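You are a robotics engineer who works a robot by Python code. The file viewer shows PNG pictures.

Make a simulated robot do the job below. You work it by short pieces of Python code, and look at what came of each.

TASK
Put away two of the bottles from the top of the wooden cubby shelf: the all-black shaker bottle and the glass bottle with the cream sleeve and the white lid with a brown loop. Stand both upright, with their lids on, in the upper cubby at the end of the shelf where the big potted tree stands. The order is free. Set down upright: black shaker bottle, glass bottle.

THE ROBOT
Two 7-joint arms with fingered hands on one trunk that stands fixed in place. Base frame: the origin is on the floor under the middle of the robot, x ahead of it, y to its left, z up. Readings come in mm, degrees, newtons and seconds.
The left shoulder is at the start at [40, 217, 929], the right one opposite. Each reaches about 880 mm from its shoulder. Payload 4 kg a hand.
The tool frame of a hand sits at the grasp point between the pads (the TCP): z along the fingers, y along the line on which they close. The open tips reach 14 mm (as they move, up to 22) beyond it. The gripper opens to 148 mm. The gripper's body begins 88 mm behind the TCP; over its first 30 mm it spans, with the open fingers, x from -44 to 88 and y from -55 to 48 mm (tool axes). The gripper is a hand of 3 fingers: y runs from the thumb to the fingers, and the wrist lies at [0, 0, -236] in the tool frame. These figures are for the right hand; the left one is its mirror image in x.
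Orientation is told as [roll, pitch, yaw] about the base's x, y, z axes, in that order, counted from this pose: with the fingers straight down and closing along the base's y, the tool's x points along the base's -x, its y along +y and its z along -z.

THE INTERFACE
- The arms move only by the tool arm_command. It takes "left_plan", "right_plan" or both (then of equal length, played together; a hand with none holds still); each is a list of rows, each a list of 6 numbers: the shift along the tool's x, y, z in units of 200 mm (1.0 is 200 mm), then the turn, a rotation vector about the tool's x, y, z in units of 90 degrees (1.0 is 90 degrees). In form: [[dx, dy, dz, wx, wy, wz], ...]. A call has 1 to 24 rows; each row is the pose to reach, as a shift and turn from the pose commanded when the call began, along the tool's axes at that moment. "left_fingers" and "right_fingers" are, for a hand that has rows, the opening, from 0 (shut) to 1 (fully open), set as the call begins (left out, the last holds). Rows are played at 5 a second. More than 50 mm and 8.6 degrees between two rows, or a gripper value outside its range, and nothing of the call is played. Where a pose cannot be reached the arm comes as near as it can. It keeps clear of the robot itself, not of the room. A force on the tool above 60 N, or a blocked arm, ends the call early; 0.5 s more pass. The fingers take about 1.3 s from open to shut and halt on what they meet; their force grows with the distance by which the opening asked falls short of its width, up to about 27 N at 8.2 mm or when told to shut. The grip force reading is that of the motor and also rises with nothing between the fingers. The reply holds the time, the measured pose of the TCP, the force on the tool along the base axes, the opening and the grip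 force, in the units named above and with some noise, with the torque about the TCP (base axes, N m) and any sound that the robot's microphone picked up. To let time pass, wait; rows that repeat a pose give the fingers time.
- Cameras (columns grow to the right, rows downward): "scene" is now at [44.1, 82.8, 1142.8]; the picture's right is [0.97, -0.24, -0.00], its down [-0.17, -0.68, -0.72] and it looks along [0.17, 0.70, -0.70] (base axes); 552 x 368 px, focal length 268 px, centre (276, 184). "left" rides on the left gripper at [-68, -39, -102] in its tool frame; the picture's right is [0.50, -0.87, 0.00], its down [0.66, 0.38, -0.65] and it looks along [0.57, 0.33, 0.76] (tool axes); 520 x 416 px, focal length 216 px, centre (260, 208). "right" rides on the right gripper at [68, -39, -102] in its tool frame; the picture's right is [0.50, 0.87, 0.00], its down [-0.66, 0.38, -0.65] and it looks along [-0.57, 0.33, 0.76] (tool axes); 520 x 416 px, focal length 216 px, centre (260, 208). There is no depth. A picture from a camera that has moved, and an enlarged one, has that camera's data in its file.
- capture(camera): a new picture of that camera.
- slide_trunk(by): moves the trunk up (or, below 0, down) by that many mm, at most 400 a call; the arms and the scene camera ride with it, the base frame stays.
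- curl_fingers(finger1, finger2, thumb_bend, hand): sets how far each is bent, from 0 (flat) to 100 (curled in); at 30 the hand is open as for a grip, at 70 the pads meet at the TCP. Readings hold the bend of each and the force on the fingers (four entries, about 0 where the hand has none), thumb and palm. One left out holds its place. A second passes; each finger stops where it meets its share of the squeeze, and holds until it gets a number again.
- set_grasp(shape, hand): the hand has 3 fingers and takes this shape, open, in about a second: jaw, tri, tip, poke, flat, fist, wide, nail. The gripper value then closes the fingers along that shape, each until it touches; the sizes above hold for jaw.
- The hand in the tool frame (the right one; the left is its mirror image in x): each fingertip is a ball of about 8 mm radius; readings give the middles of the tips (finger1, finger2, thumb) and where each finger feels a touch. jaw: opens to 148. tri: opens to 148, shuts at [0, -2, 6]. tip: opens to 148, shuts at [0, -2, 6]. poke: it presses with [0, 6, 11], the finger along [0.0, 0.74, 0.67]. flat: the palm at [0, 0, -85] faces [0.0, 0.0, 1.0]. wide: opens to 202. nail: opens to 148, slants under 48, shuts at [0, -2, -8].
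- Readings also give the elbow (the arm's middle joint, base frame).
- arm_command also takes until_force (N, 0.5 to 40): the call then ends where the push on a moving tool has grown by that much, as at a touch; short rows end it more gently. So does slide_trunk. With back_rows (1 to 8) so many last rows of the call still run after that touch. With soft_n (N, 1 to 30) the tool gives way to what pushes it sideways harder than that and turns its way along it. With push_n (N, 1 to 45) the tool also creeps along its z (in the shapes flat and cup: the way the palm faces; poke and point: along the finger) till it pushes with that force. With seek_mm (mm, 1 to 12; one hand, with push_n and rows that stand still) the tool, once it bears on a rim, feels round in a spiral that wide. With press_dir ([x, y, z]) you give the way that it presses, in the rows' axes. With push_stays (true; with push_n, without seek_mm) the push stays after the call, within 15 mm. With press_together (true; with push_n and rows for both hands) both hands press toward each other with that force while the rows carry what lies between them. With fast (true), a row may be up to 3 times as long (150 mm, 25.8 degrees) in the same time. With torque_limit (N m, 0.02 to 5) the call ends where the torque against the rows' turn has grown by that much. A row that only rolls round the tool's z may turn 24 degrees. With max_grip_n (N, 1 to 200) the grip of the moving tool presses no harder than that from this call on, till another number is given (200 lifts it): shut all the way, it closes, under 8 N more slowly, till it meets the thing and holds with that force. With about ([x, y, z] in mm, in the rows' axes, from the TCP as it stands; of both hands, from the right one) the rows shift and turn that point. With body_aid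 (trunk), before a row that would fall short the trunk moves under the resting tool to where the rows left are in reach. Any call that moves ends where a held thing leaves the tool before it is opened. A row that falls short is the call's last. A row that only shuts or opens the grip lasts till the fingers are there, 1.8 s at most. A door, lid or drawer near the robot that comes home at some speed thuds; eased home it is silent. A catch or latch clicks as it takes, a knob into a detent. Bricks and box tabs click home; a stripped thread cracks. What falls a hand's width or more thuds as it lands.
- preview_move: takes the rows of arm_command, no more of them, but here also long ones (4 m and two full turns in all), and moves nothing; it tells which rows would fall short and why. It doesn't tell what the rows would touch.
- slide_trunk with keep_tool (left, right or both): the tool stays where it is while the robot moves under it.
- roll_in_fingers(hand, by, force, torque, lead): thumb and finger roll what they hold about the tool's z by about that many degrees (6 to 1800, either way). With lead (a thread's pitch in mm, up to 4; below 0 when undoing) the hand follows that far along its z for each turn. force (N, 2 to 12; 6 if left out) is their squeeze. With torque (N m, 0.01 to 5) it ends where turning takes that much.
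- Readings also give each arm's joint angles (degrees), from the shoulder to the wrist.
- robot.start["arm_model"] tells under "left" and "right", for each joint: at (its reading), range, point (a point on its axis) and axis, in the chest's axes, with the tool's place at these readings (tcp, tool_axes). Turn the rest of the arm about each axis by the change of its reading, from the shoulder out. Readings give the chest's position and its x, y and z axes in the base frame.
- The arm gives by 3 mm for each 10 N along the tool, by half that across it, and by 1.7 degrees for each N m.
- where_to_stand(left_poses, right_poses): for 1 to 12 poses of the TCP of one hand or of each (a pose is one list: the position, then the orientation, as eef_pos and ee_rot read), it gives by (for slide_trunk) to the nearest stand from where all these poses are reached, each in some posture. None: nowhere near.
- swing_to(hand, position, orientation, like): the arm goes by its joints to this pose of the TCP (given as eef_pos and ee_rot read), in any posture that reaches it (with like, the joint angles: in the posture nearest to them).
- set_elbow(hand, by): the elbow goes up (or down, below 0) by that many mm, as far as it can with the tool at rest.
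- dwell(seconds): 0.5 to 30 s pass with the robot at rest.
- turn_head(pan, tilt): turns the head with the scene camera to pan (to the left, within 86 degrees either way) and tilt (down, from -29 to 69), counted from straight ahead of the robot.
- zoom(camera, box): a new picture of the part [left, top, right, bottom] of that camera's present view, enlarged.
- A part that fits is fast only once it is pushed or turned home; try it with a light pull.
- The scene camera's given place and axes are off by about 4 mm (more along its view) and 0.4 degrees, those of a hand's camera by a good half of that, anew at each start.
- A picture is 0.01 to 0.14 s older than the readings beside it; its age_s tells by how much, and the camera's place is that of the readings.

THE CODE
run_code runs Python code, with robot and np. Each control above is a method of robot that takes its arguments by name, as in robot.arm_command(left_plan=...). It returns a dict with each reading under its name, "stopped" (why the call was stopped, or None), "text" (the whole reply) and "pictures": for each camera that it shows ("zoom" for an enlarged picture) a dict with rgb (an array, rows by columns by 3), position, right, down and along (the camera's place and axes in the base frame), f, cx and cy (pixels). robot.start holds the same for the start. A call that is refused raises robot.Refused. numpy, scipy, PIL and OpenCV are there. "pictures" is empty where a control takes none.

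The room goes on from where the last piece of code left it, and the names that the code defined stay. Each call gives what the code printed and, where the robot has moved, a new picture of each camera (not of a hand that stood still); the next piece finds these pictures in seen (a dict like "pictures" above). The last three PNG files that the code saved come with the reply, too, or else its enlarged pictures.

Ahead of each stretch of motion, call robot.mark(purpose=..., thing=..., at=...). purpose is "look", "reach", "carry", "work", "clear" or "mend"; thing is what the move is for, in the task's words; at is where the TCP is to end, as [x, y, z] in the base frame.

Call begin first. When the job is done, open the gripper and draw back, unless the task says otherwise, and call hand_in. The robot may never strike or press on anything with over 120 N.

Request:
begin()

```text
The code runs in /workdir/runs/start0.
time_s: 0.0
left_eef_pos: [333.6, 402.6, 950.7]
left_ee_rot: [-0.1, 0.1, 0.1]
left_force: [-0.1, 0.7, -0.2]
left_torque: [0.0, 0.03, 0.02]
left_width: 148.1
left_grip_force: 0.0
left_shape: jaw
left_bend: [30.0, 30.0, 30.0]
left_finger forces: [0.0, 0.0, 0.0, 0.0, 0.1, 0.0]
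left_fingertips: [[-70.2, 40.6, 6.0], [71.0, 41.0, 5.9], [0.1, -82.1, 6.2]]
left_joint angles: [1.8, 133.0, 11.0, 108.4, -78.6, 104.9, -102.2]
left_elbow: [58.4, 478.6, 1184.5]
right_eef_pos: [520.8, 38.2, 932.9]
right_ee_rot: [0.0, 0.1, 0.0]
right_force: [0.0, -0.2, 0.7]
right_torque: [0.02, 0.04, -0.02]
right_width: 148.0
right_grip_force: 0.1
right_shape: jaw
right_bend: [30.0, 30.0, 30.0]
right_finger forces: [0.0, 0.1, 0.0, 0.1, 0.1, 0.0]
right_fingertips: [[70.7, 41.0, 6.5], [-71.2, 40.1, 6.8], [0.0, -82.6, 6.1]]
right_joint angles: [118.9, -0.2, -94.2, 58.7, -107.5, 126.2, 105.9]
right_elbow: [361.6, -183.9, 1104.0]
trunk travel left (down, up): [-100.0, 406.0]
chest position: [3.7, 3.2, 928.8]
chest axes: [[1.0, 0.0004, -0.0036], [-0.0004, 1.0, -0.0019], [0.0036, 0.0019, 1.0]]
head pan, tilt: [76.1, 44.0]
at 0 s; pictures: scene, right, left
```

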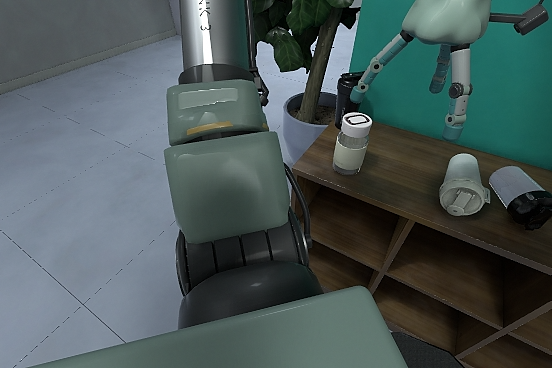

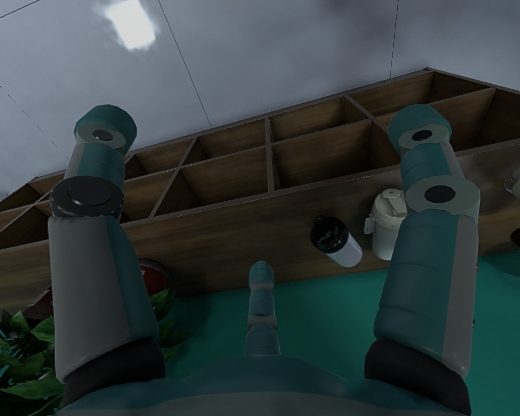

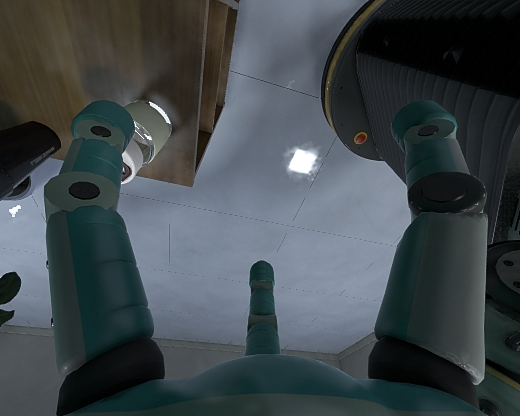

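```python
import numpy as np, json
from PIL import Image
s=robot.start
print(s.keys())
for k,v in s['pictures'].items():
    print(k,{a:b for a,b in v.items() if a!='rgb'})
print(json.dumps(s['arm_model'],default=lambda o:o.tolist()))
z=robot.zoom(camera='scene',box=[270,50,430,210])
print(z['text'])
z2=robot.zoom(camera='scene',box=[260,130,552,368])
```

```text
dict_keys(['stopped', 'text', 'time_s', 'left_eef_pos', 'left_ee_rot', 'left_force', 'left_torque', 'left_width', 'left_grip_force', 'left_shape', 'left_bend', 'left_finger forces', 'left_fingertips', 'left_joint angles', 'left_elbow', 'right_eef_pos', 'right_ee_rot', 'right_force', 'right_torque', 'right_width', 'right_grip_force', 'right_shape', 'right_bend', 'right_finger forces', 'right_fingertips', 'right_joint angles', 'right_elbow', 'trunk travel left (down, up)', 'chest position', 'chest axes', 'head pan, tilt', 'pictures', 'arm_model'])
scene {'position': array([  44.1,   82.8, 1142.8]), 'right': array([ 0.971 , -0.2391, -0.0031]), 'down': array([-0.1686, -0.6755, -0.7179]), 'along': array([ 0.1695,  0.6976, -0.6962]), 'f': 268.1, 'cx': 276.0, 'cy': 184.0, 'age_s': 0.025}
right {'position': array([ 453.7,   -1.1, 1035.3]), 'right': array([-5.003e-01,  8.658e-01, -1.000e-04]), 'down': array([0.6562, 0.3792, 0.6524]), 'along': array([ 0.5649,  0.3264, -0.7578]), 'f': 215.5, 'cx': 260.0, 'cy': 208.0, 'age_s': 0.036}
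left {'position': array([ 400.8,  363.7, 1052.3]), 'right': array([-0.4991, -0.8665,  0.0029]), 'down': array([-0.6541,  0.3788,  0.6547]), 'along': array([-0.5684,  0.3249, -0.7559]), 'f': 215.5, 'cx': 260.0, 'cy': 208.0, 'age_s': 0.019}
{"left": {"at": [1.77, 133.01, 10.96, 108.44, -78.63, 104.9, -102.15], "range": [[-66.0, 170.0], [-23.0, 147.0], [-147.0, 147.0], [2.0, 144.0], [-164.0, 164.0], [-164.0, 164.0], [-172.0, 172.0]], "point": [[36.6, 144.6, 1.2], [36.6, 214.8, 1.4], [34.0, 294.8, 76.2], [57.4, 477.5, 256.1], [149.0, 465.5, 272.5], [325.3, 398.6, 262.6], [325.7, 398.8, 207.6]], "axis": [[0.0, -1.0, -0.0019], [0.9994, -0.0001, 0.0345], [0.0235, -0.7299, -0.6832], [0.2147, 0.6711, -0.7096], [-0.9337, 0.3542, 0.0525], [-0.1871, 0.8446, 0.5016], [-0.0064, -0.0031, 1.0]], "slides": [false, false, false, false, false, false, false], "tcp": [326.9, 399.4, 26.9], "tool_axes": [[-1.0, -0.0018, -0.0064], [-0.0018, 1.0, 0.0031], [0.0064, 0.0031, -1.0]]}, "right": {"at": [118.94, -0.2, -94.24, 58.7, -107.52, 126.16, 105.92], "range": [[-66.0, 170.0], [-23.0, 147.0], [-147.0, 147.0], [2.0, 144.0], [-164.0, 164.0], [-164.0, 164.0], [-172.0, 172.0]], "point": [[36.6, -148.2, 0.7], [36.6, -218.3, 0.5], [132.3, -218.1, 53.9], [356.6, -187.4, 176.5], [421.3, -127.1, 207.6], [512.4, 34.2, 245.0], [512.7, 34.3, 190.0]], "axis": [[0.0, -1.0, -0.0019], [0.4871, 0.0017, -0.8733], [0.8733, 0.0025, 0.4871], [-0.486, 0.0723, 0.871], [0.4819, 0.8535, 0.1981], [-0.2343, 0.8342, -0.4993], [0.0067, 0.003, -1.0]], "slides": [false, false, false, false, false, false, false], "tcp": [513.9, 34.9, 9.4], "tool_axes": [[-1.0, -0.0002, -0.0067], [-0.0002, 1.0, 0.003], [0.0067, 0.003, -1.0]]}}
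2.30 times; it has an f, cx and cy of its own
at 0 s; pictures: 002_zoom.png, 003_zoom.png
```

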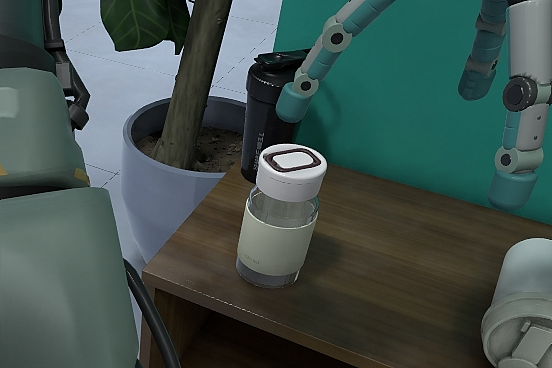

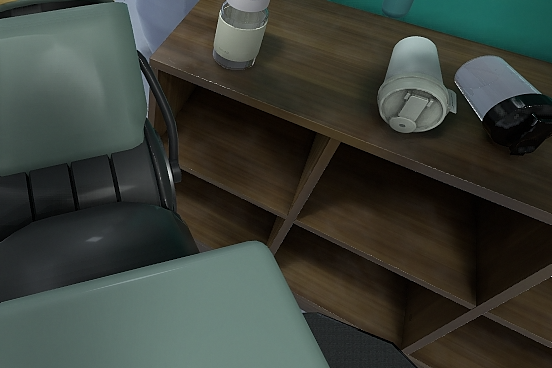

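```python
def ray(p,u,v):
    d=p['along']+p['right']*(u-p['cx'])/p['f']+p['down']*(v-p['cy'])/p['f']
    return np.array(p['position'],float),d/np.linalg.norm(d)
def proj(p,X):
    d=np.array(X,float)-p['position']
    z=d@p['along']
    return np.stack([p['cx']+p['f']*(d@p['right'])/z,p['cy']+p['f']*(d@p['down'])/z],-1)
def atz(p,u,v,z):
    o,d=ray(p,u,v); return o+d*(z-o[2])/d[2]
def tri(*obs):
    A=np.zeros((3,3));b=np.zeros(3);R=[]
    for p,u,v in obs:
        o,d=ray(p,u,v);M=np.eye(3)-np.outer(d,d);A+=M;b+=M@o;R.append((o,M))
    X=np.linalg.solve(A,b)
    return X.round(1),[round(float(np.linalg.norm(M@(X-o))),1) for o,M in R]
def up(p,name,k=2):
    im=Image.fromarray(p['rgb']); im=im.resize((im.width*k,im.height*k),Image.LANCZOS); im.save(name)
P0=s['pictures']
zs1=z['pictures']['zoom']; zs2=z2['pictures']['zoom']
zl1=robot.zoom(camera='left',box=[0,0,260,208])['pictures']['zoom']
zl2=robot.zoom(camera='left',box=[0,90,150,210])['pictures']['zoom']
zr1=robot.zoom(camera='right',box=[260,50,520,258])['pictures']['zoom']
def bright(p,name,k=2,g=0.65):
    a=(255*(p['rgb']/255.)**g).astype(np.uint8)
    im=Image.fromarray(a); im=im.resize((im.width*k,im.height*k),Image.LANCZOS); im.save(name)
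bright(zl1,'a.png');bright(zl2,'b.png');bright(zr1,'c.png')
```

```text
at 0 s; pictures: a.png, b.png, c.png
```

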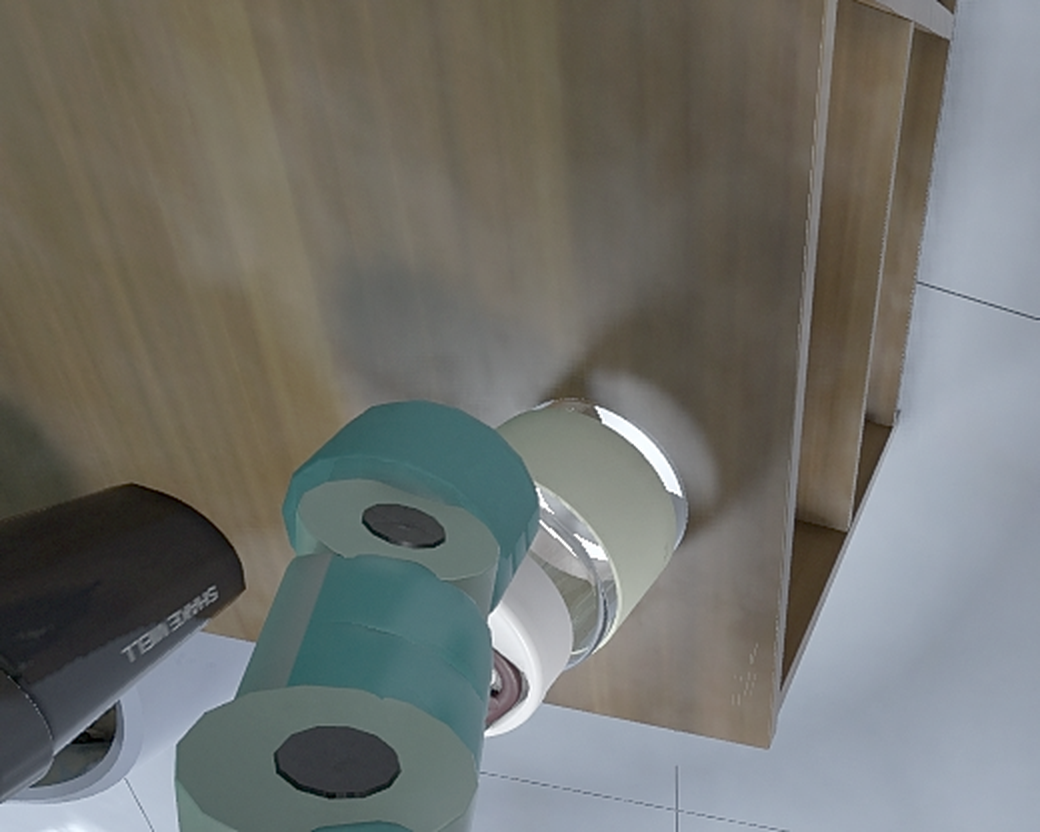

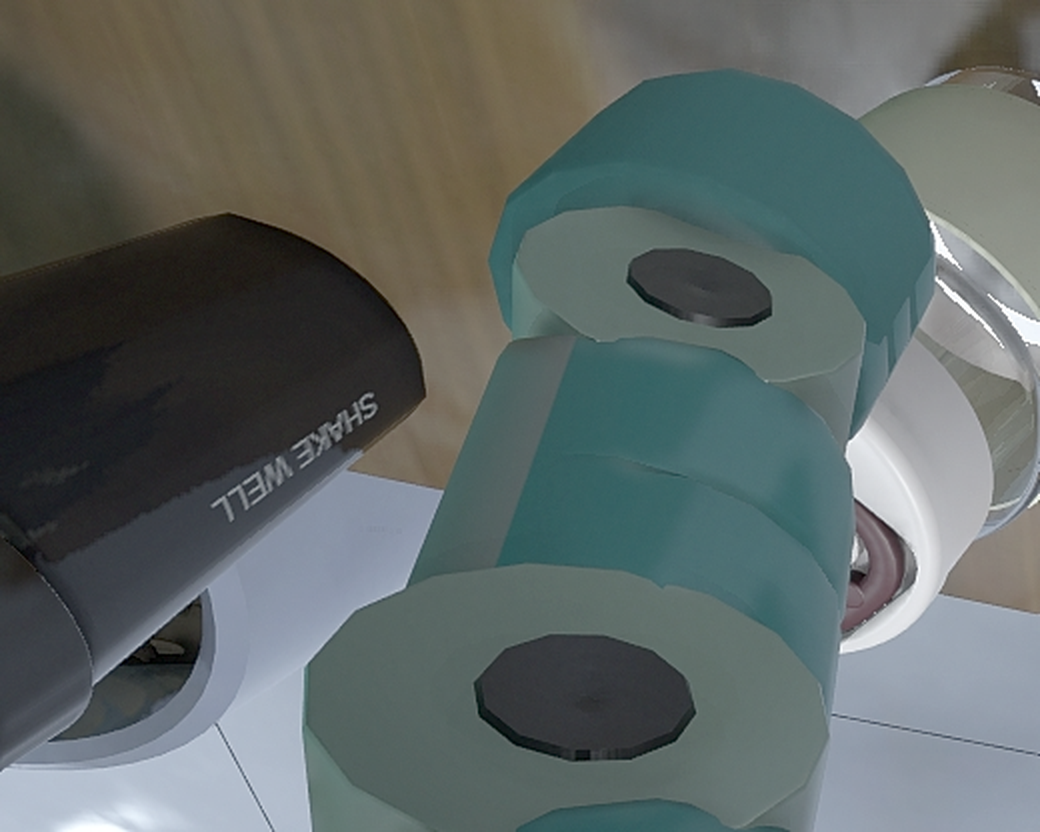

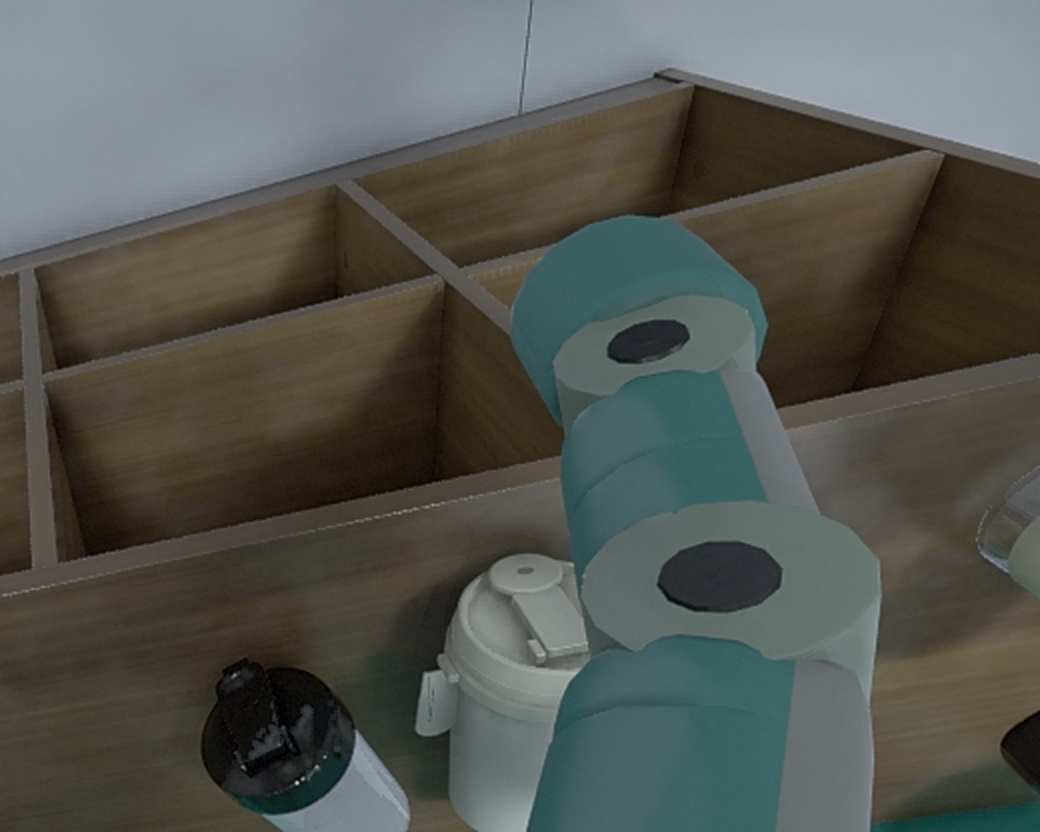

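```python
print('corner',tri((zs1,142.5,271.5),(zl1,385,374)))
print('mid shelf at left wall',tri((zr1,472,77),(zl1,424,265)))
print('floor corner',atz(zr1,335,34,0),atz(zl1,449,207,0))
print('mid shelf at divider 1',tri((zs2,289,221),(zr1,227,138)))
print('mid shelf at divider 2',tri((zs2,479,310),(zr1,17,190)))
bright(zs1,'a.png');bright(zs2,'b.png');bright(P0['right'],'c.png')
```

```text
corner (array([226.7, 643.1, 639.2]), [2.0, 2.0])
mid shelf at left wall (array([245.7, 629.8, 371.5]), [2.4, 2.4])
floor corner [232.48806937 655.35558053   0.        ] [235.09358355 641.98304423   0.        ]
mid shelf at divider 1 (array([472. , 412.5, 344.8]), [6.4, 6.4])
mid shelf at divider 2 (array([709.8, 177.3, 343.8]), [3.7, 3.7])
at 0 s; pictures: a.png, b.png, c.png
```

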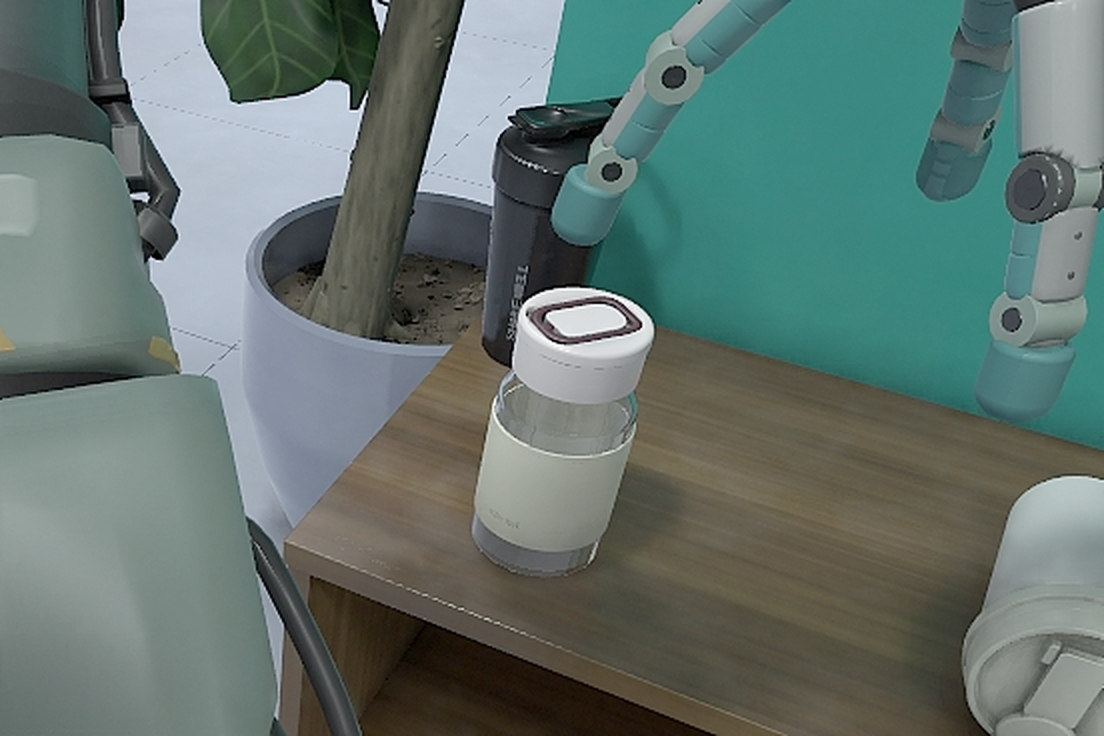

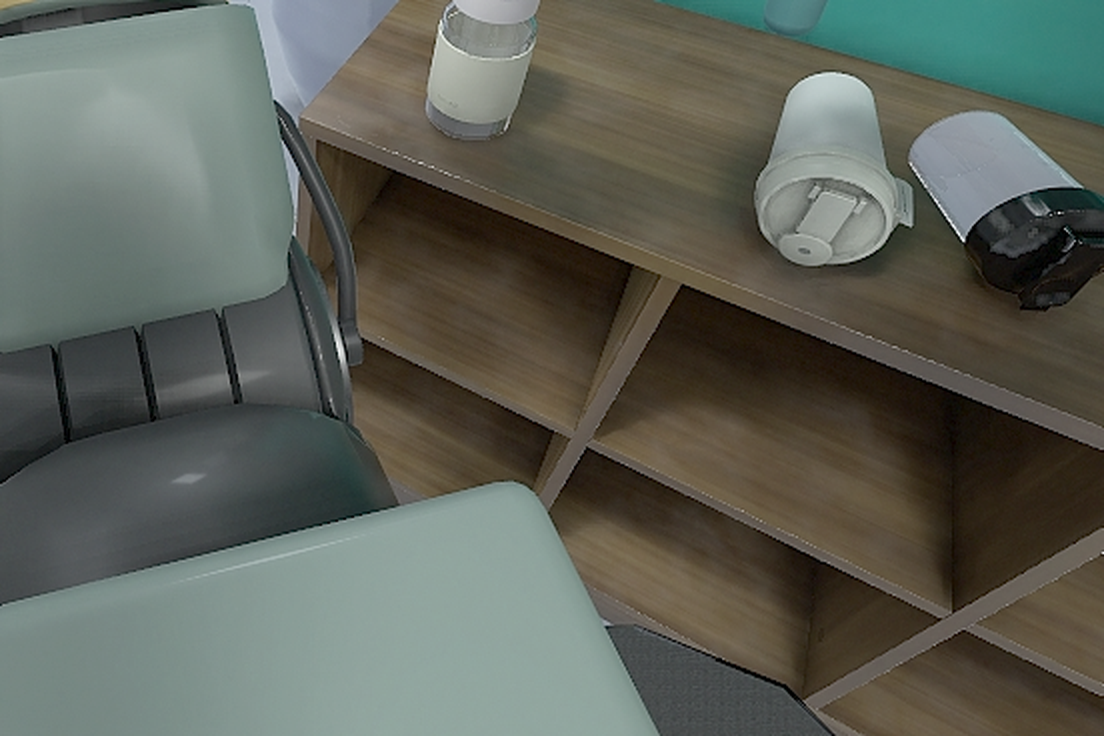

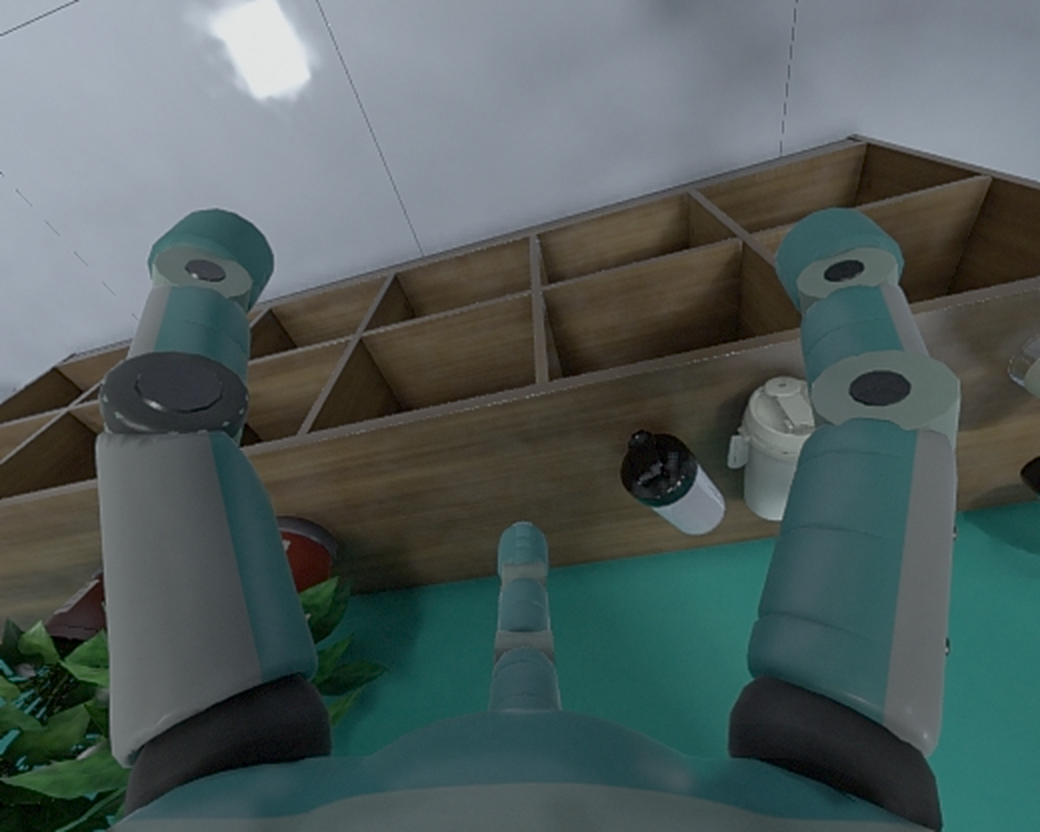

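```python
def Z(cam,box): return robot.zoom(camera=cam,box=box)['pictures']['zoom']
za=Z('scene',[315,60,405,120]); zb=Z('scene',[300,105,414,181]); zc=Z('scene',[280,160,430,260])
bright(za,'a.png');bright(zb,'b.png');bright(zc,'c.png')
```

```text
at 0 s; pictures: a.png, b.png, c.png
```

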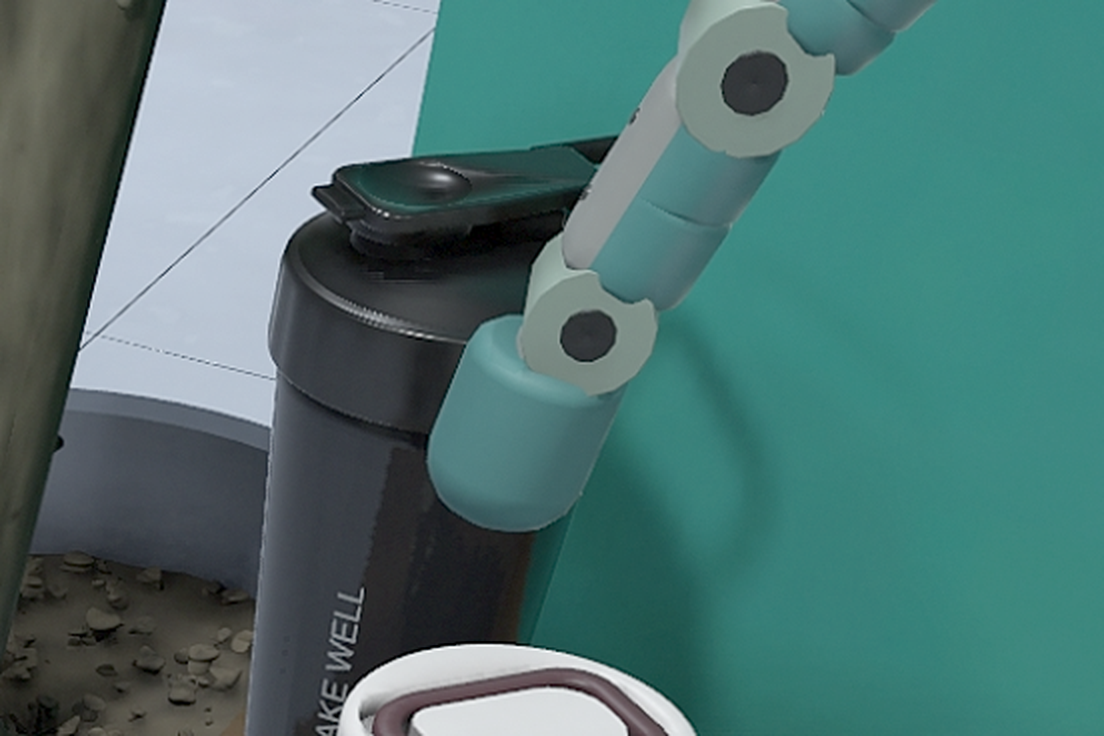

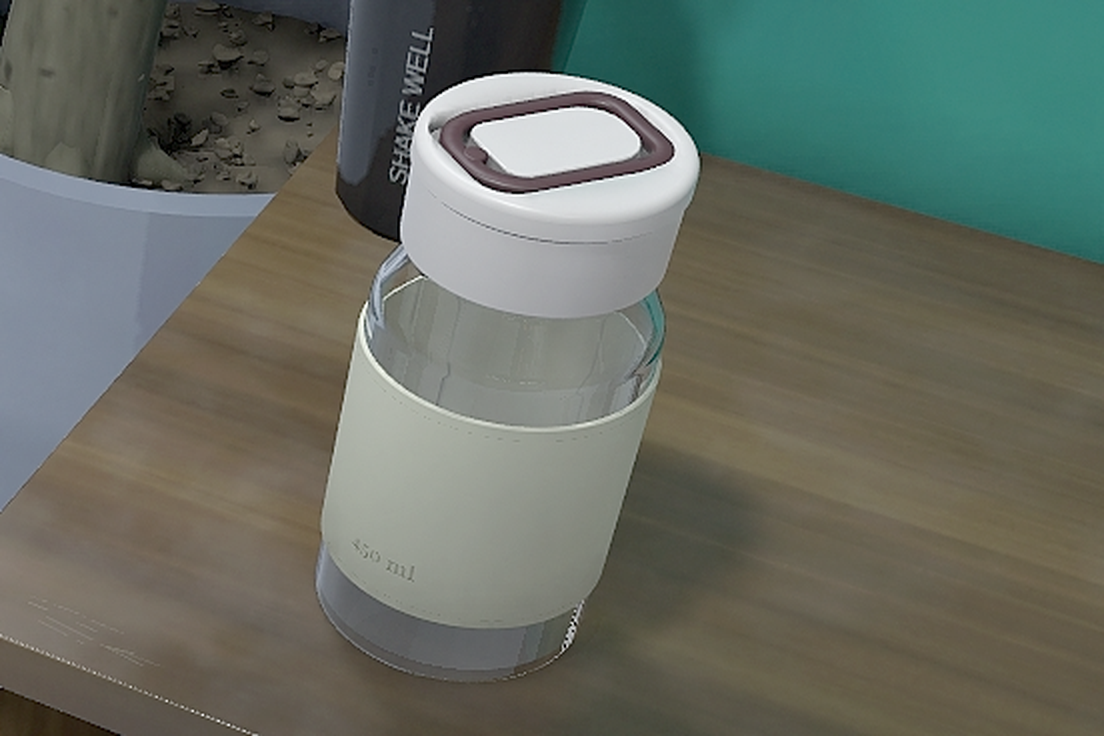

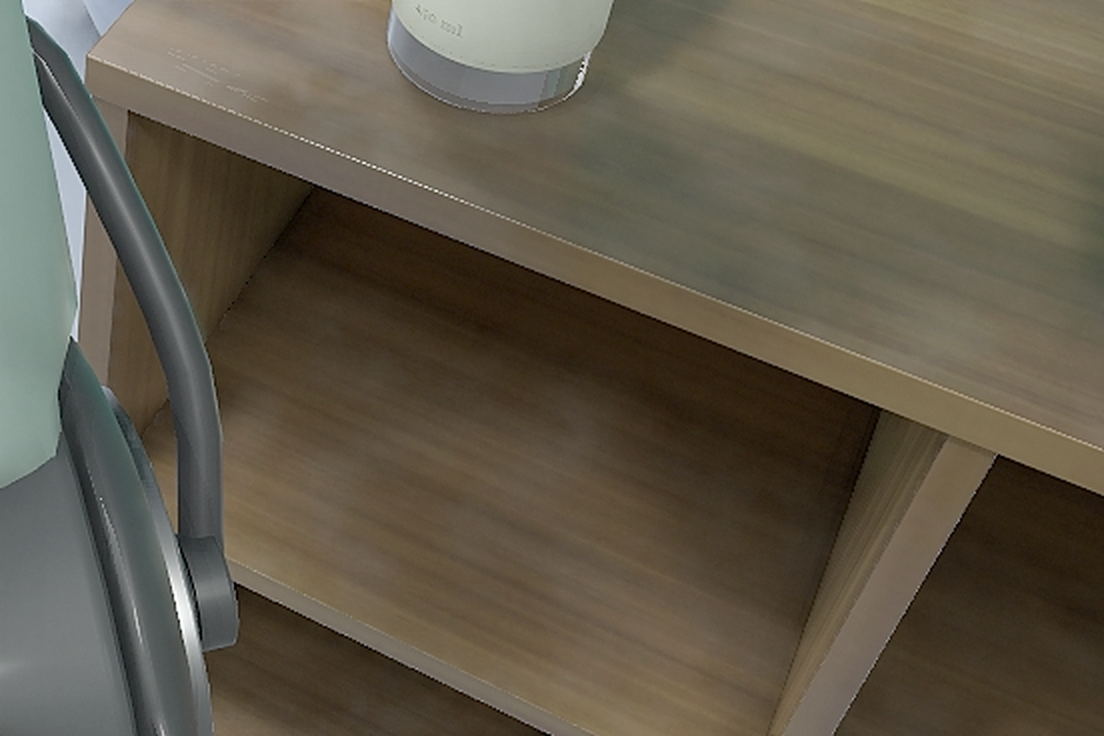

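```python
zd=Z('left',[150,90,280,194]); ze=Z('left',[160,0,290,104]); zf=Z('right',[400,55,520,151])
bright(zd,'a.png');bright(ze,'b.png');bright(zf,'c.png')
```

```text
at 0 s; pictures: a.png, b.png, c.png
```

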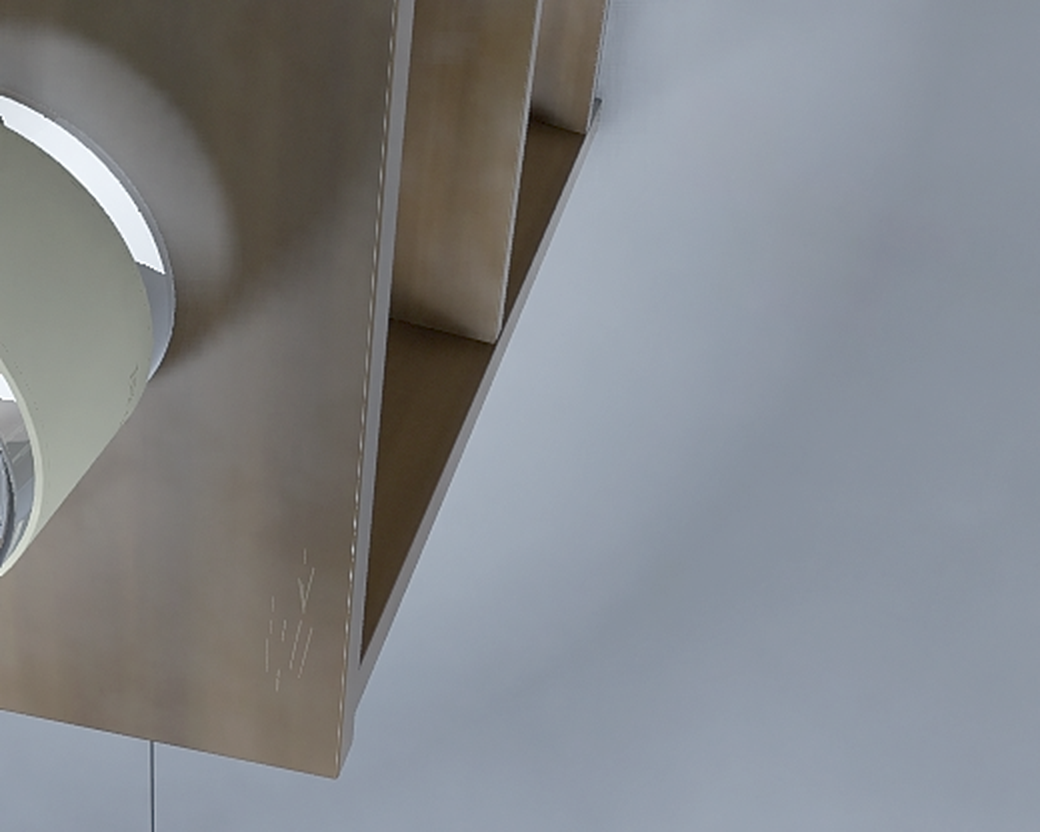

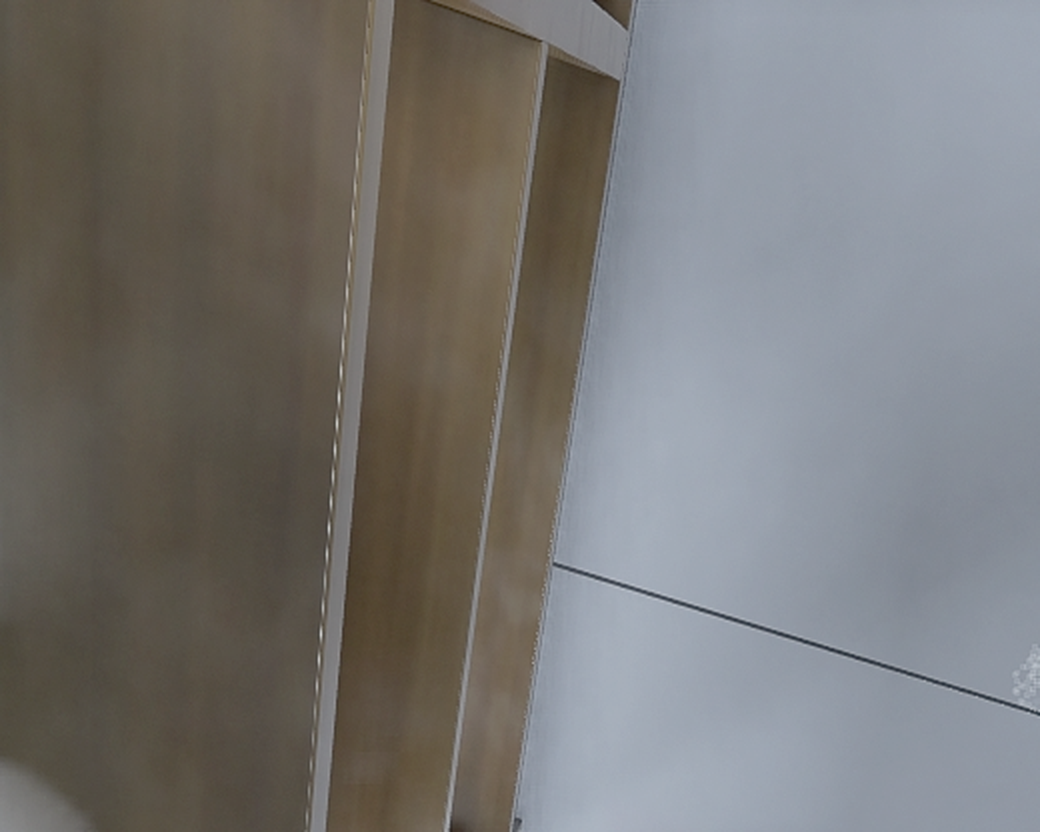

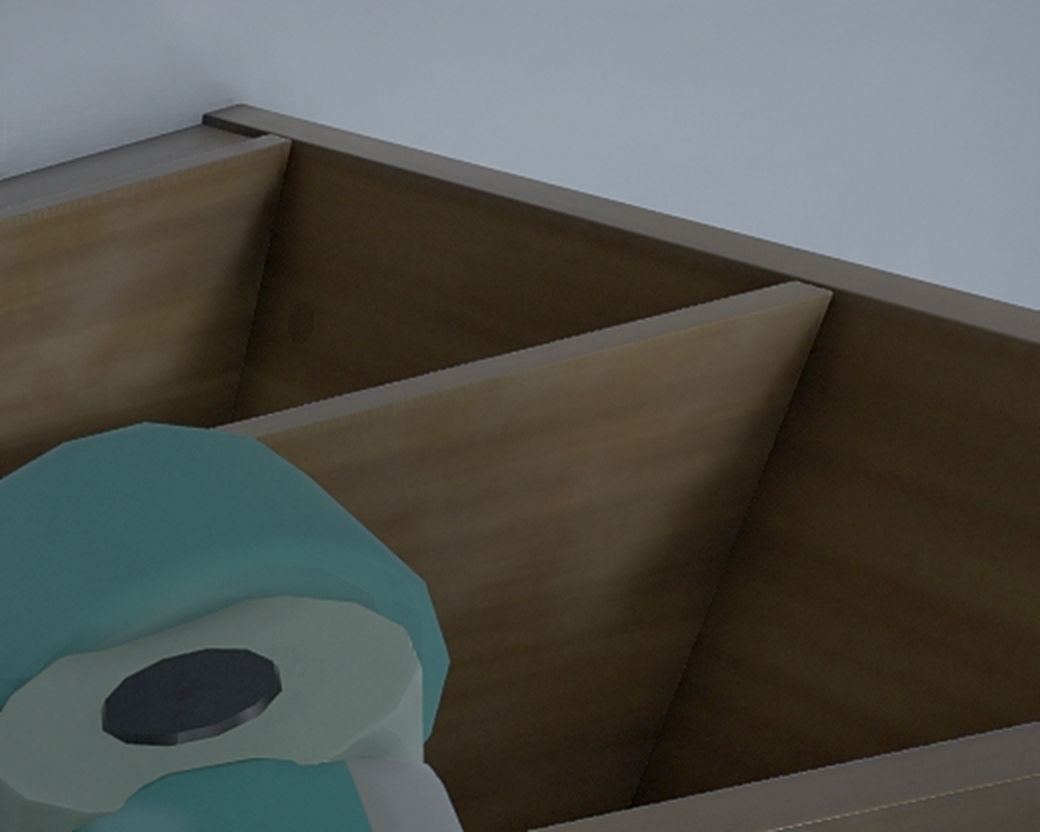

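```python
from scipy.optimize import least_squares
from scipy.spatial.transform import Rotation as Rot
names=['x0','y0','th','H','tt','t','W','zm','D','td','W2']
def S2B(q,u,v,z):
    c,s_=np.cos(q['th']),np.sin(q['th'])
    return np.array([q['x0']+u*c-v*s_,q['y0']+u*s_+v*c,z])
def pert(p,e):
    R=Rot.from_rotvec(np.radians(e[3:6])).as_matrix()
    o=dict(p); o['position']=p['position']+e[:3]
    for k in('right','down','along'): o[k]=R@p[k]
    return o
pts=[(0,zc,87,55,lambda q:(0,0,q['H'])),(0,zc,130,111,lambda q:(q['t'],0,q['H']-q['tt'])),
(0,zc,949,435,lambda q:(q['W'],0,q['H']-q['tt'])),(0,zc,998,454,lambda q:(q['W']+q['td'],0,q['H']-q['tt'])),
(0,zs2,572,433,lambda q:(q['W'],0,q['zm'])),(0,zs2,593,440,lambda q:(q['W']+q['td'],0,q['zm'])),(0,zs2,950,612,lambda q:(q['W2'],0,q['zm'])),
(1,zd,338,778,lambda q:(0,0,q['H'])),(1,zd,360,665,lambda q:(q['t'],0,q['H']-q['tt'])),(1,zd,494,344,lambda q:(q['t'],0,q['zm'])),(1,zd,601,99,lambda q:(q['t'],0,0)),
(1,ze,541,42,lambda q:(q['W'],0,q['zm'])),
(2,zf,832,292,lambda q:(q['t'],0,q['zm'])),(2,zf,241,104,lambda q:(0,0,0)),(2,zf,203,116,lambda q:(q['t'],0,0)),
(2,zr1,444,280,lambda q:(q['W']+q['td'],0,q['zm'])),(2,zr1,48,381,lambda q:(q['W2'],0,q['zm'])),]
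fe=lambda q:((0,0,q['H']),(800,0,q['H'])); le=lambda q:((0,0,q['H']),(0,300,q['H'])); be=lambda q:((0,q['D'],q['H']),(800,q['D'],q['H']))
fb=lambda q:((0,0,q['H']-q['tt']),(800,0,q['H']-q['tt'])); me=lambda q:((0,0,q['zm']),(800,0,q['zm'])); ml=lambda q:((q['t'],0,q['zm']),(q['t'],300,q['zm']))
lns=[(0,zc,1100,450,fe),(0,zc,230,557,me),(0,zc,585,732,me),(0,zc,313,190,ml),(0,zb,2,511,le),(0,zb,275,195,le),(0,zb,702,153,be),(0,zb,1100,263,be),(0,zs2,1100,127,be),(0,zs2,1100,424,fe),(0,zs2,1100,450,fb),
(1,zd,2,708,le),(1,zl2,350,470,le),(1,ze,368,20,fe),(1,zd,393,322,ml),
(2,zf,1036,773,fe),(2,zf,1036,724,fb),(2,zr1,3,596,fe),(2,zr1,560,479,fe),(2,P0['right'],175,298.5*1,be) if False else (2,zr1,880,823,be)]
def res(x):
    q=dict(zip(names,x)); E=x[len(names):].reshape(3,6); r=[]
    for c,p,u,v,f in pts:
        pp=pert(p,E[c]); sc=p['f']/250
        r+=list((proj(pp,S2B(q,*f(q)))-np.array([u/2,v/2]))/sc/0.4)
    for c,p,u,v,f in lns:
        pp=pert(p,E[c]); sc=p['f']/250
        a,b=[S2B(q,*k)-pp['position'] for k in f(q)]
        n=np.cross(a,b);n/=np.linalg.norm(n); r.append(n@ray(pp,u/2,v/2)[1]*250/0.4)
    for c,(sp,sr) in enumerate([(4,.4),(2.5,.25),(2.5,.25)]):
        r+=list(E[c,:3]/sp)+list(E[c,3:]/sr)
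    return np.array(r)
x0=np.r_[227,643,-np.pi/4,640,20,18,335,350,300,18,670,np.zeros(18)]
sol=least_squares(res,x0,loss='soft_l1'); Q=dict(zip(names,sol.x)); E=sol.x[len(names):].reshape(3,6)
sd=np.sqrt(np.diag(np.linalg.inv(sol.jac.T@sol.jac)))
print({k:(round(v,3),round(e,2)) for (k,v),e in zip(Q.items(),sd)},np.degrees(Q['th'])); print(E.round(2)); print(sol.fun.round(1))
```

```text
{'x0': (np.float64(227.122), np.float64(2.93)), 'y0': (np.float64(649.511), np.float64(4.1)), 'th': (np.float64(-0.783), np.float64(0.0)), 'H': (np.float64(634.03), np.float64(1.99)), 'tt': (np.float64(21.029), np.float64(1.26)), 't': (np.float64(20.599), np.float64(1.13)), 'W': (np.float64(335.327), np.float64(1.86)), 'zm': (np.float64(358.908), np.float64(2.47)), 'D': (np.float64(377.446), np.float64(3.97)), 'td': (np.float64(16.577), np.float64(1.14)), 'W2': (np.float64(662.459), np.float64(2.77))} -44.8652683541319
[[-0.93 -1.15 -0.54  0.02 -0.22  0.32]
 [ 1.98  2.34  0.29 -0.21 -0.06 -0.07]
 [-1.37 -1.48 -0.73 -0.25  0.14  0.05]]
[-0.2 -0.2 -0.2  0.3 -0.2  0.3  0.4  0.7  2.5 -0.8 -1.  -0.1 -0.2  0.1
 -0.2 -1.2 -0.7  4.9  1.2  0.3 -0.2 -0.4  0.5  0.3  0.2 -0.1  1.2 -0.2
 -2.3  0.3  0.2  0.5 -0.3 -0.3  0.9 -0.8  0.4  0.   0.1 -0.3 -0.1 -0.2
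  1.2 -0.7  0.2 -0.5  0.5  0.6 -1.   0.7 -0.8 -0.1 -0.1 -0.3 -0.2 -0.3
 -0.1  0.1 -0.6  0.8  0.8  0.9  0.1 -0.8 -0.2 -0.3 -0.5 -0.6 -0.3 -1.
  0.5  0.2]
at 0 s; pictures: none, as the robot has not moved
```

```python
def fitrings(rings,x0,nr,zfix):
    # rings: (ring index, cam idx, pic, pts2x)
    def r(x):
        out=[]
        for i,c,p,P in rings:
            pp=pert(p,E[c]) if c is not None else p
            R,zz=x[2+2*i],x[3+2*i]
            a=np.linspace(0,2*np.pi,1440)
            C=proj(pp,np.c_[x[0]+R*np.cos(a),x[1]+R*np.sin(a),np.full_like(a,zz)])
            for u,v in P:
                w=np.array([u/2,v/2]); d=np.linalg.norm(C-w,axis=1); j=d.argmin(); t=C[(j+1)%1439]-C[j-1 if j>0 else -2]; t/=np.linalg.norm(t)
                out.append((t[0]*(w-C[j])[1]-t[1]*(w-C[j])[0])/(p['f']/250)/0.3)
        for i,zz,sg in zfix: out.append((x[3+2*i]-zz)/sg)
        return np.array(out)
    so=least_squares(r,x0,loss='soft_l1',diff_step=1e-4)
    print(so.x.round(1)); print(so.fun.round(1)); return so.x
def B2S(X):
    c,s_=np.cos(Q['th']),np.sin(Q['th']); d=np.array(X[:2])-[Q['x0'],Q['y0']]
    return np.array([c*d[0]+s_*d[1],-s_*d[0]+c*d[1]])
g=fitrings([(0,0,zb,[(318,590),(350,640),(420,676),(480,683),(540,668),(575,630)]),
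(1,0,zb,[(325,535),(370,590),(440,622),(500,628),(560,615),(598,585)]),
(2,0,zb,[(360,335),(400,385),(460,417),(540,430),(610,420),(655,380)]),
(3,0,zb,[(402,240),(440,285),(500,311),(570,319),(630,308),(660,285)]),
(4,0,zb,[(430,190),(490,228),(570,243),(640,236)]),
(5,0,zb,[(412,135),(450,90),(530,72),(620,90),(680,125),(700,170)]),
(0,1,zl1,[(560,399),(620,412),(670,460),(688,510)]),
(2,1,zl1,[(540,484),(590,525),(618,580),(615,630)]),
(3,1,zl1,[(520,548),(560,590),(573,630),(565,670)])],
[370,630,37,636,39,655,39,735,33,770,33,790,33,795],6,[(0,Q['H']+3,2)])
print('glass uv',B2S(g))
b=fitrings([(0,0,zb,[(336,185),(352,215),(395,240)]),(0,1,zl2,[(230,213),(300,237),(370,283),(415,345),(426,395)]),
(1,0,za,[(272,355),(310,398),(370,423),(425,433)]),(1,1,zl2,[(2,533),(50,580),(85,640),(92,690)]),
(2,0,za,[(287,255),(320,293),(380,322),(460,342)])],[460,820,36,634,46,800,46,830],3,[(0,Q['H']+1,2)])
print('black uv',B2S(b))
```

```text
[382.1 615.1  38.7 635.6  41.5 658.7  40.9 728.6  35.3 760.3  34.3 780.8
  36.6 788.8]
[-0.2 -0.1  0.6  0.9  0.6 -0.  -1.4 -1.1  0.1  0.5  0.6  0.7 -0.2 -0.3
  0.8  1.2  1.6  0.1 -0.6  0.7  1.4  1.7  2.   1.3 -0.5 -0.1 -0.1  0.8
 -0.2 -1.   0.5  0.   0.   0.5  0.1 -1.1 -1.6  1.9 -1.  -0.3 -0.7  1.4
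 -2.7 -0.6 -1.1  2.  -0.7]
glass uv [134.08880363  84.92520572]
[467.6 823.1  32.6 636.3  51.8 723.   44.6 792.2]
[  0.1  -0.4   0.5   0.3  -0.6   0.5  -0.7   0.2  22.3   9.5   1.8  -0.1
 -39.1 -26.   -0.1  26.1   0.2  -0.6  -0.2   0.8   0.6]
black uv [ 47.99769493 292.72013793]
at 0 s; pictures: none, as the robot has not moved
```

```python
def fitrings(rings,x0,zfix,pr=True):
    def r(x):
        out=[]
        for i,c,p,P in rings:
            pp=pert(p,E[c]) if c is not None else p
            R,zz=x[2+2*i],x[3+2*i]
            for u,v in P:
                f=lambda u,v:np.linalg.norm(atz(pp,u,v,zz)[:2]-x[:2])-R
                f0=f(u/2,v/2); gr=np.hypot(f(u/2+.5,v/2)-f0,f(u/2,v/2+.5)-f0)/.5
                out.append(f0/gr/(p['f']/250)/0.3)
        for i,zz,sg in zfix: out.append((x[3+2*i]-zz)/sg)
        return np.array(out)
    so=least_squares(r,x0,loss='soft_l1')
    if pr: print(so.x.round(1)); print(so.fun.round(1))
    return so.x
GR=[(0,0,zb,[(318,590),(350,640),(420,676),(480,683),(540,668),(575,630)]),
(1,0,zb,[(325,535),(370,590),(440,622),(500,628),(560,615),(598,585)]),
(2,0,zb,[(360,335),(400,385),(460,417),(540,430),(610,420),(655,380)]),
(3,0,zb,[(402,240),(440,285),(500,311),(570,319),(630,308),(660,285)]),
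(4,0,zb,[(430,190),(490,228),(570,243),(640,236)]),
(5,0,zb,[(412,135),(450,90),(530,72),(620,90),(680,125),(700,170)]),
(0,1,zl1,[(560,399),(620,412),(670,460),(688,510)]),
(2,1,zl1,[(540,484),(590,525),(618,580),(615,630)]),
(3,1,zl1,[(520,548),(560,590),(573,630),(565,670)])]
g=fitrings(GR,g,[(0,Q['H']+3,2)]); print(B2S(g))
BR=[(0,0,zb,[(336,185),(352,215),(395,240)]),(0,1,zl2,[(230,213),(300,237),(370,283),(415,345),(426,395)]),
(1,0,za,[(272,355),(310,398),(370,423),(425,433)]),(1,1,zl2,[(2,533),(50,580),(85,640),(92,690)]),
(2,0,za,[(287,255),(320,293),(380,322),(460,342)])]
b=fitrings(BR,[467,823,33,635,44,785,44,810],[(0,Q['H']+1,2)]); print(B2S(b))
from PIL import ImageDraw
def overlay(p,name,rings,c=None,lines=[],k=2):
    pp=pert(p,E[c]) if c is not None else p
    im=Image.fromarray((255*(p['rgb']/255.)**.65).astype(np.uint8)); im=im.resize((im.width*k,im.height*k),Image.LANCZOS); d=ImageDraw.Draw(im)
    a=np.linspace(0,2*np.pi,90)
    for x,y,R,zz in rings:
        C=proj(pp,np.c_[x+R*np.cos(a),y+R*np.sin(a),np.full_like(a,zz)])*k
        d.line([tuple(w) for w in C],fill=(255,0,0))
    for A,B in lines:
        X=np.linspace(A,B,60); X=X[(X-pp['position'])@pp['along']>20]
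        if len(X)>1: d.line([tuple(w) for w in proj(pp,X)*k],fill=(255,255,0))
    im.save(name)
rg=[(g[0],g[1],g[2+2*i],g[3+2*i]) for i in range(6)]+[(b[0],b[1],b[2+2*i],b[3+2*i]) for i in range(3)]
overlay(za,'a.png',rg,0);overlay(zl2,'b.png',rg,1);overlay(zb,'c.png',rg,0)
```

```text
[382.1 615.2  38.7 635.6  41.4 658.6  40.9 728.5  35.3 760.2  34.3 780.8
  36.6 788.8]
[-0.2 -0.1  0.6  0.8  0.6 -0.1 -1.4 -1.1  0.1  0.5  0.6  0.7 -0.2 -0.3
  0.8  1.2  1.6  0.1 -0.6  0.7  1.4  1.7  2.   1.2 -0.5 -0.1 -0.1  0.8
 -0.2 -1.   0.5  0.   0.   0.5  0.1 -1.1 -1.6  1.9 -1.  -0.2 -0.7  1.4
 -2.6 -0.6 -1.1  2.  -0.7]
[134.05390093  84.95042523]
[467.6 823.   32.6 636.4  51.9 722.7  44.7 792.3]
[  0.2  -0.3   0.6   0.3  -0.6   0.5  -0.7   0.2  20.5   9.4   2.    0.1
 -40.  -26.8   0.2  25.2   0.2  -0.6  -0.2   0.8   0.7]
[ 48.0814075  292.62410272]
at 0 s; pictures: a.png, b.png, c.png
```

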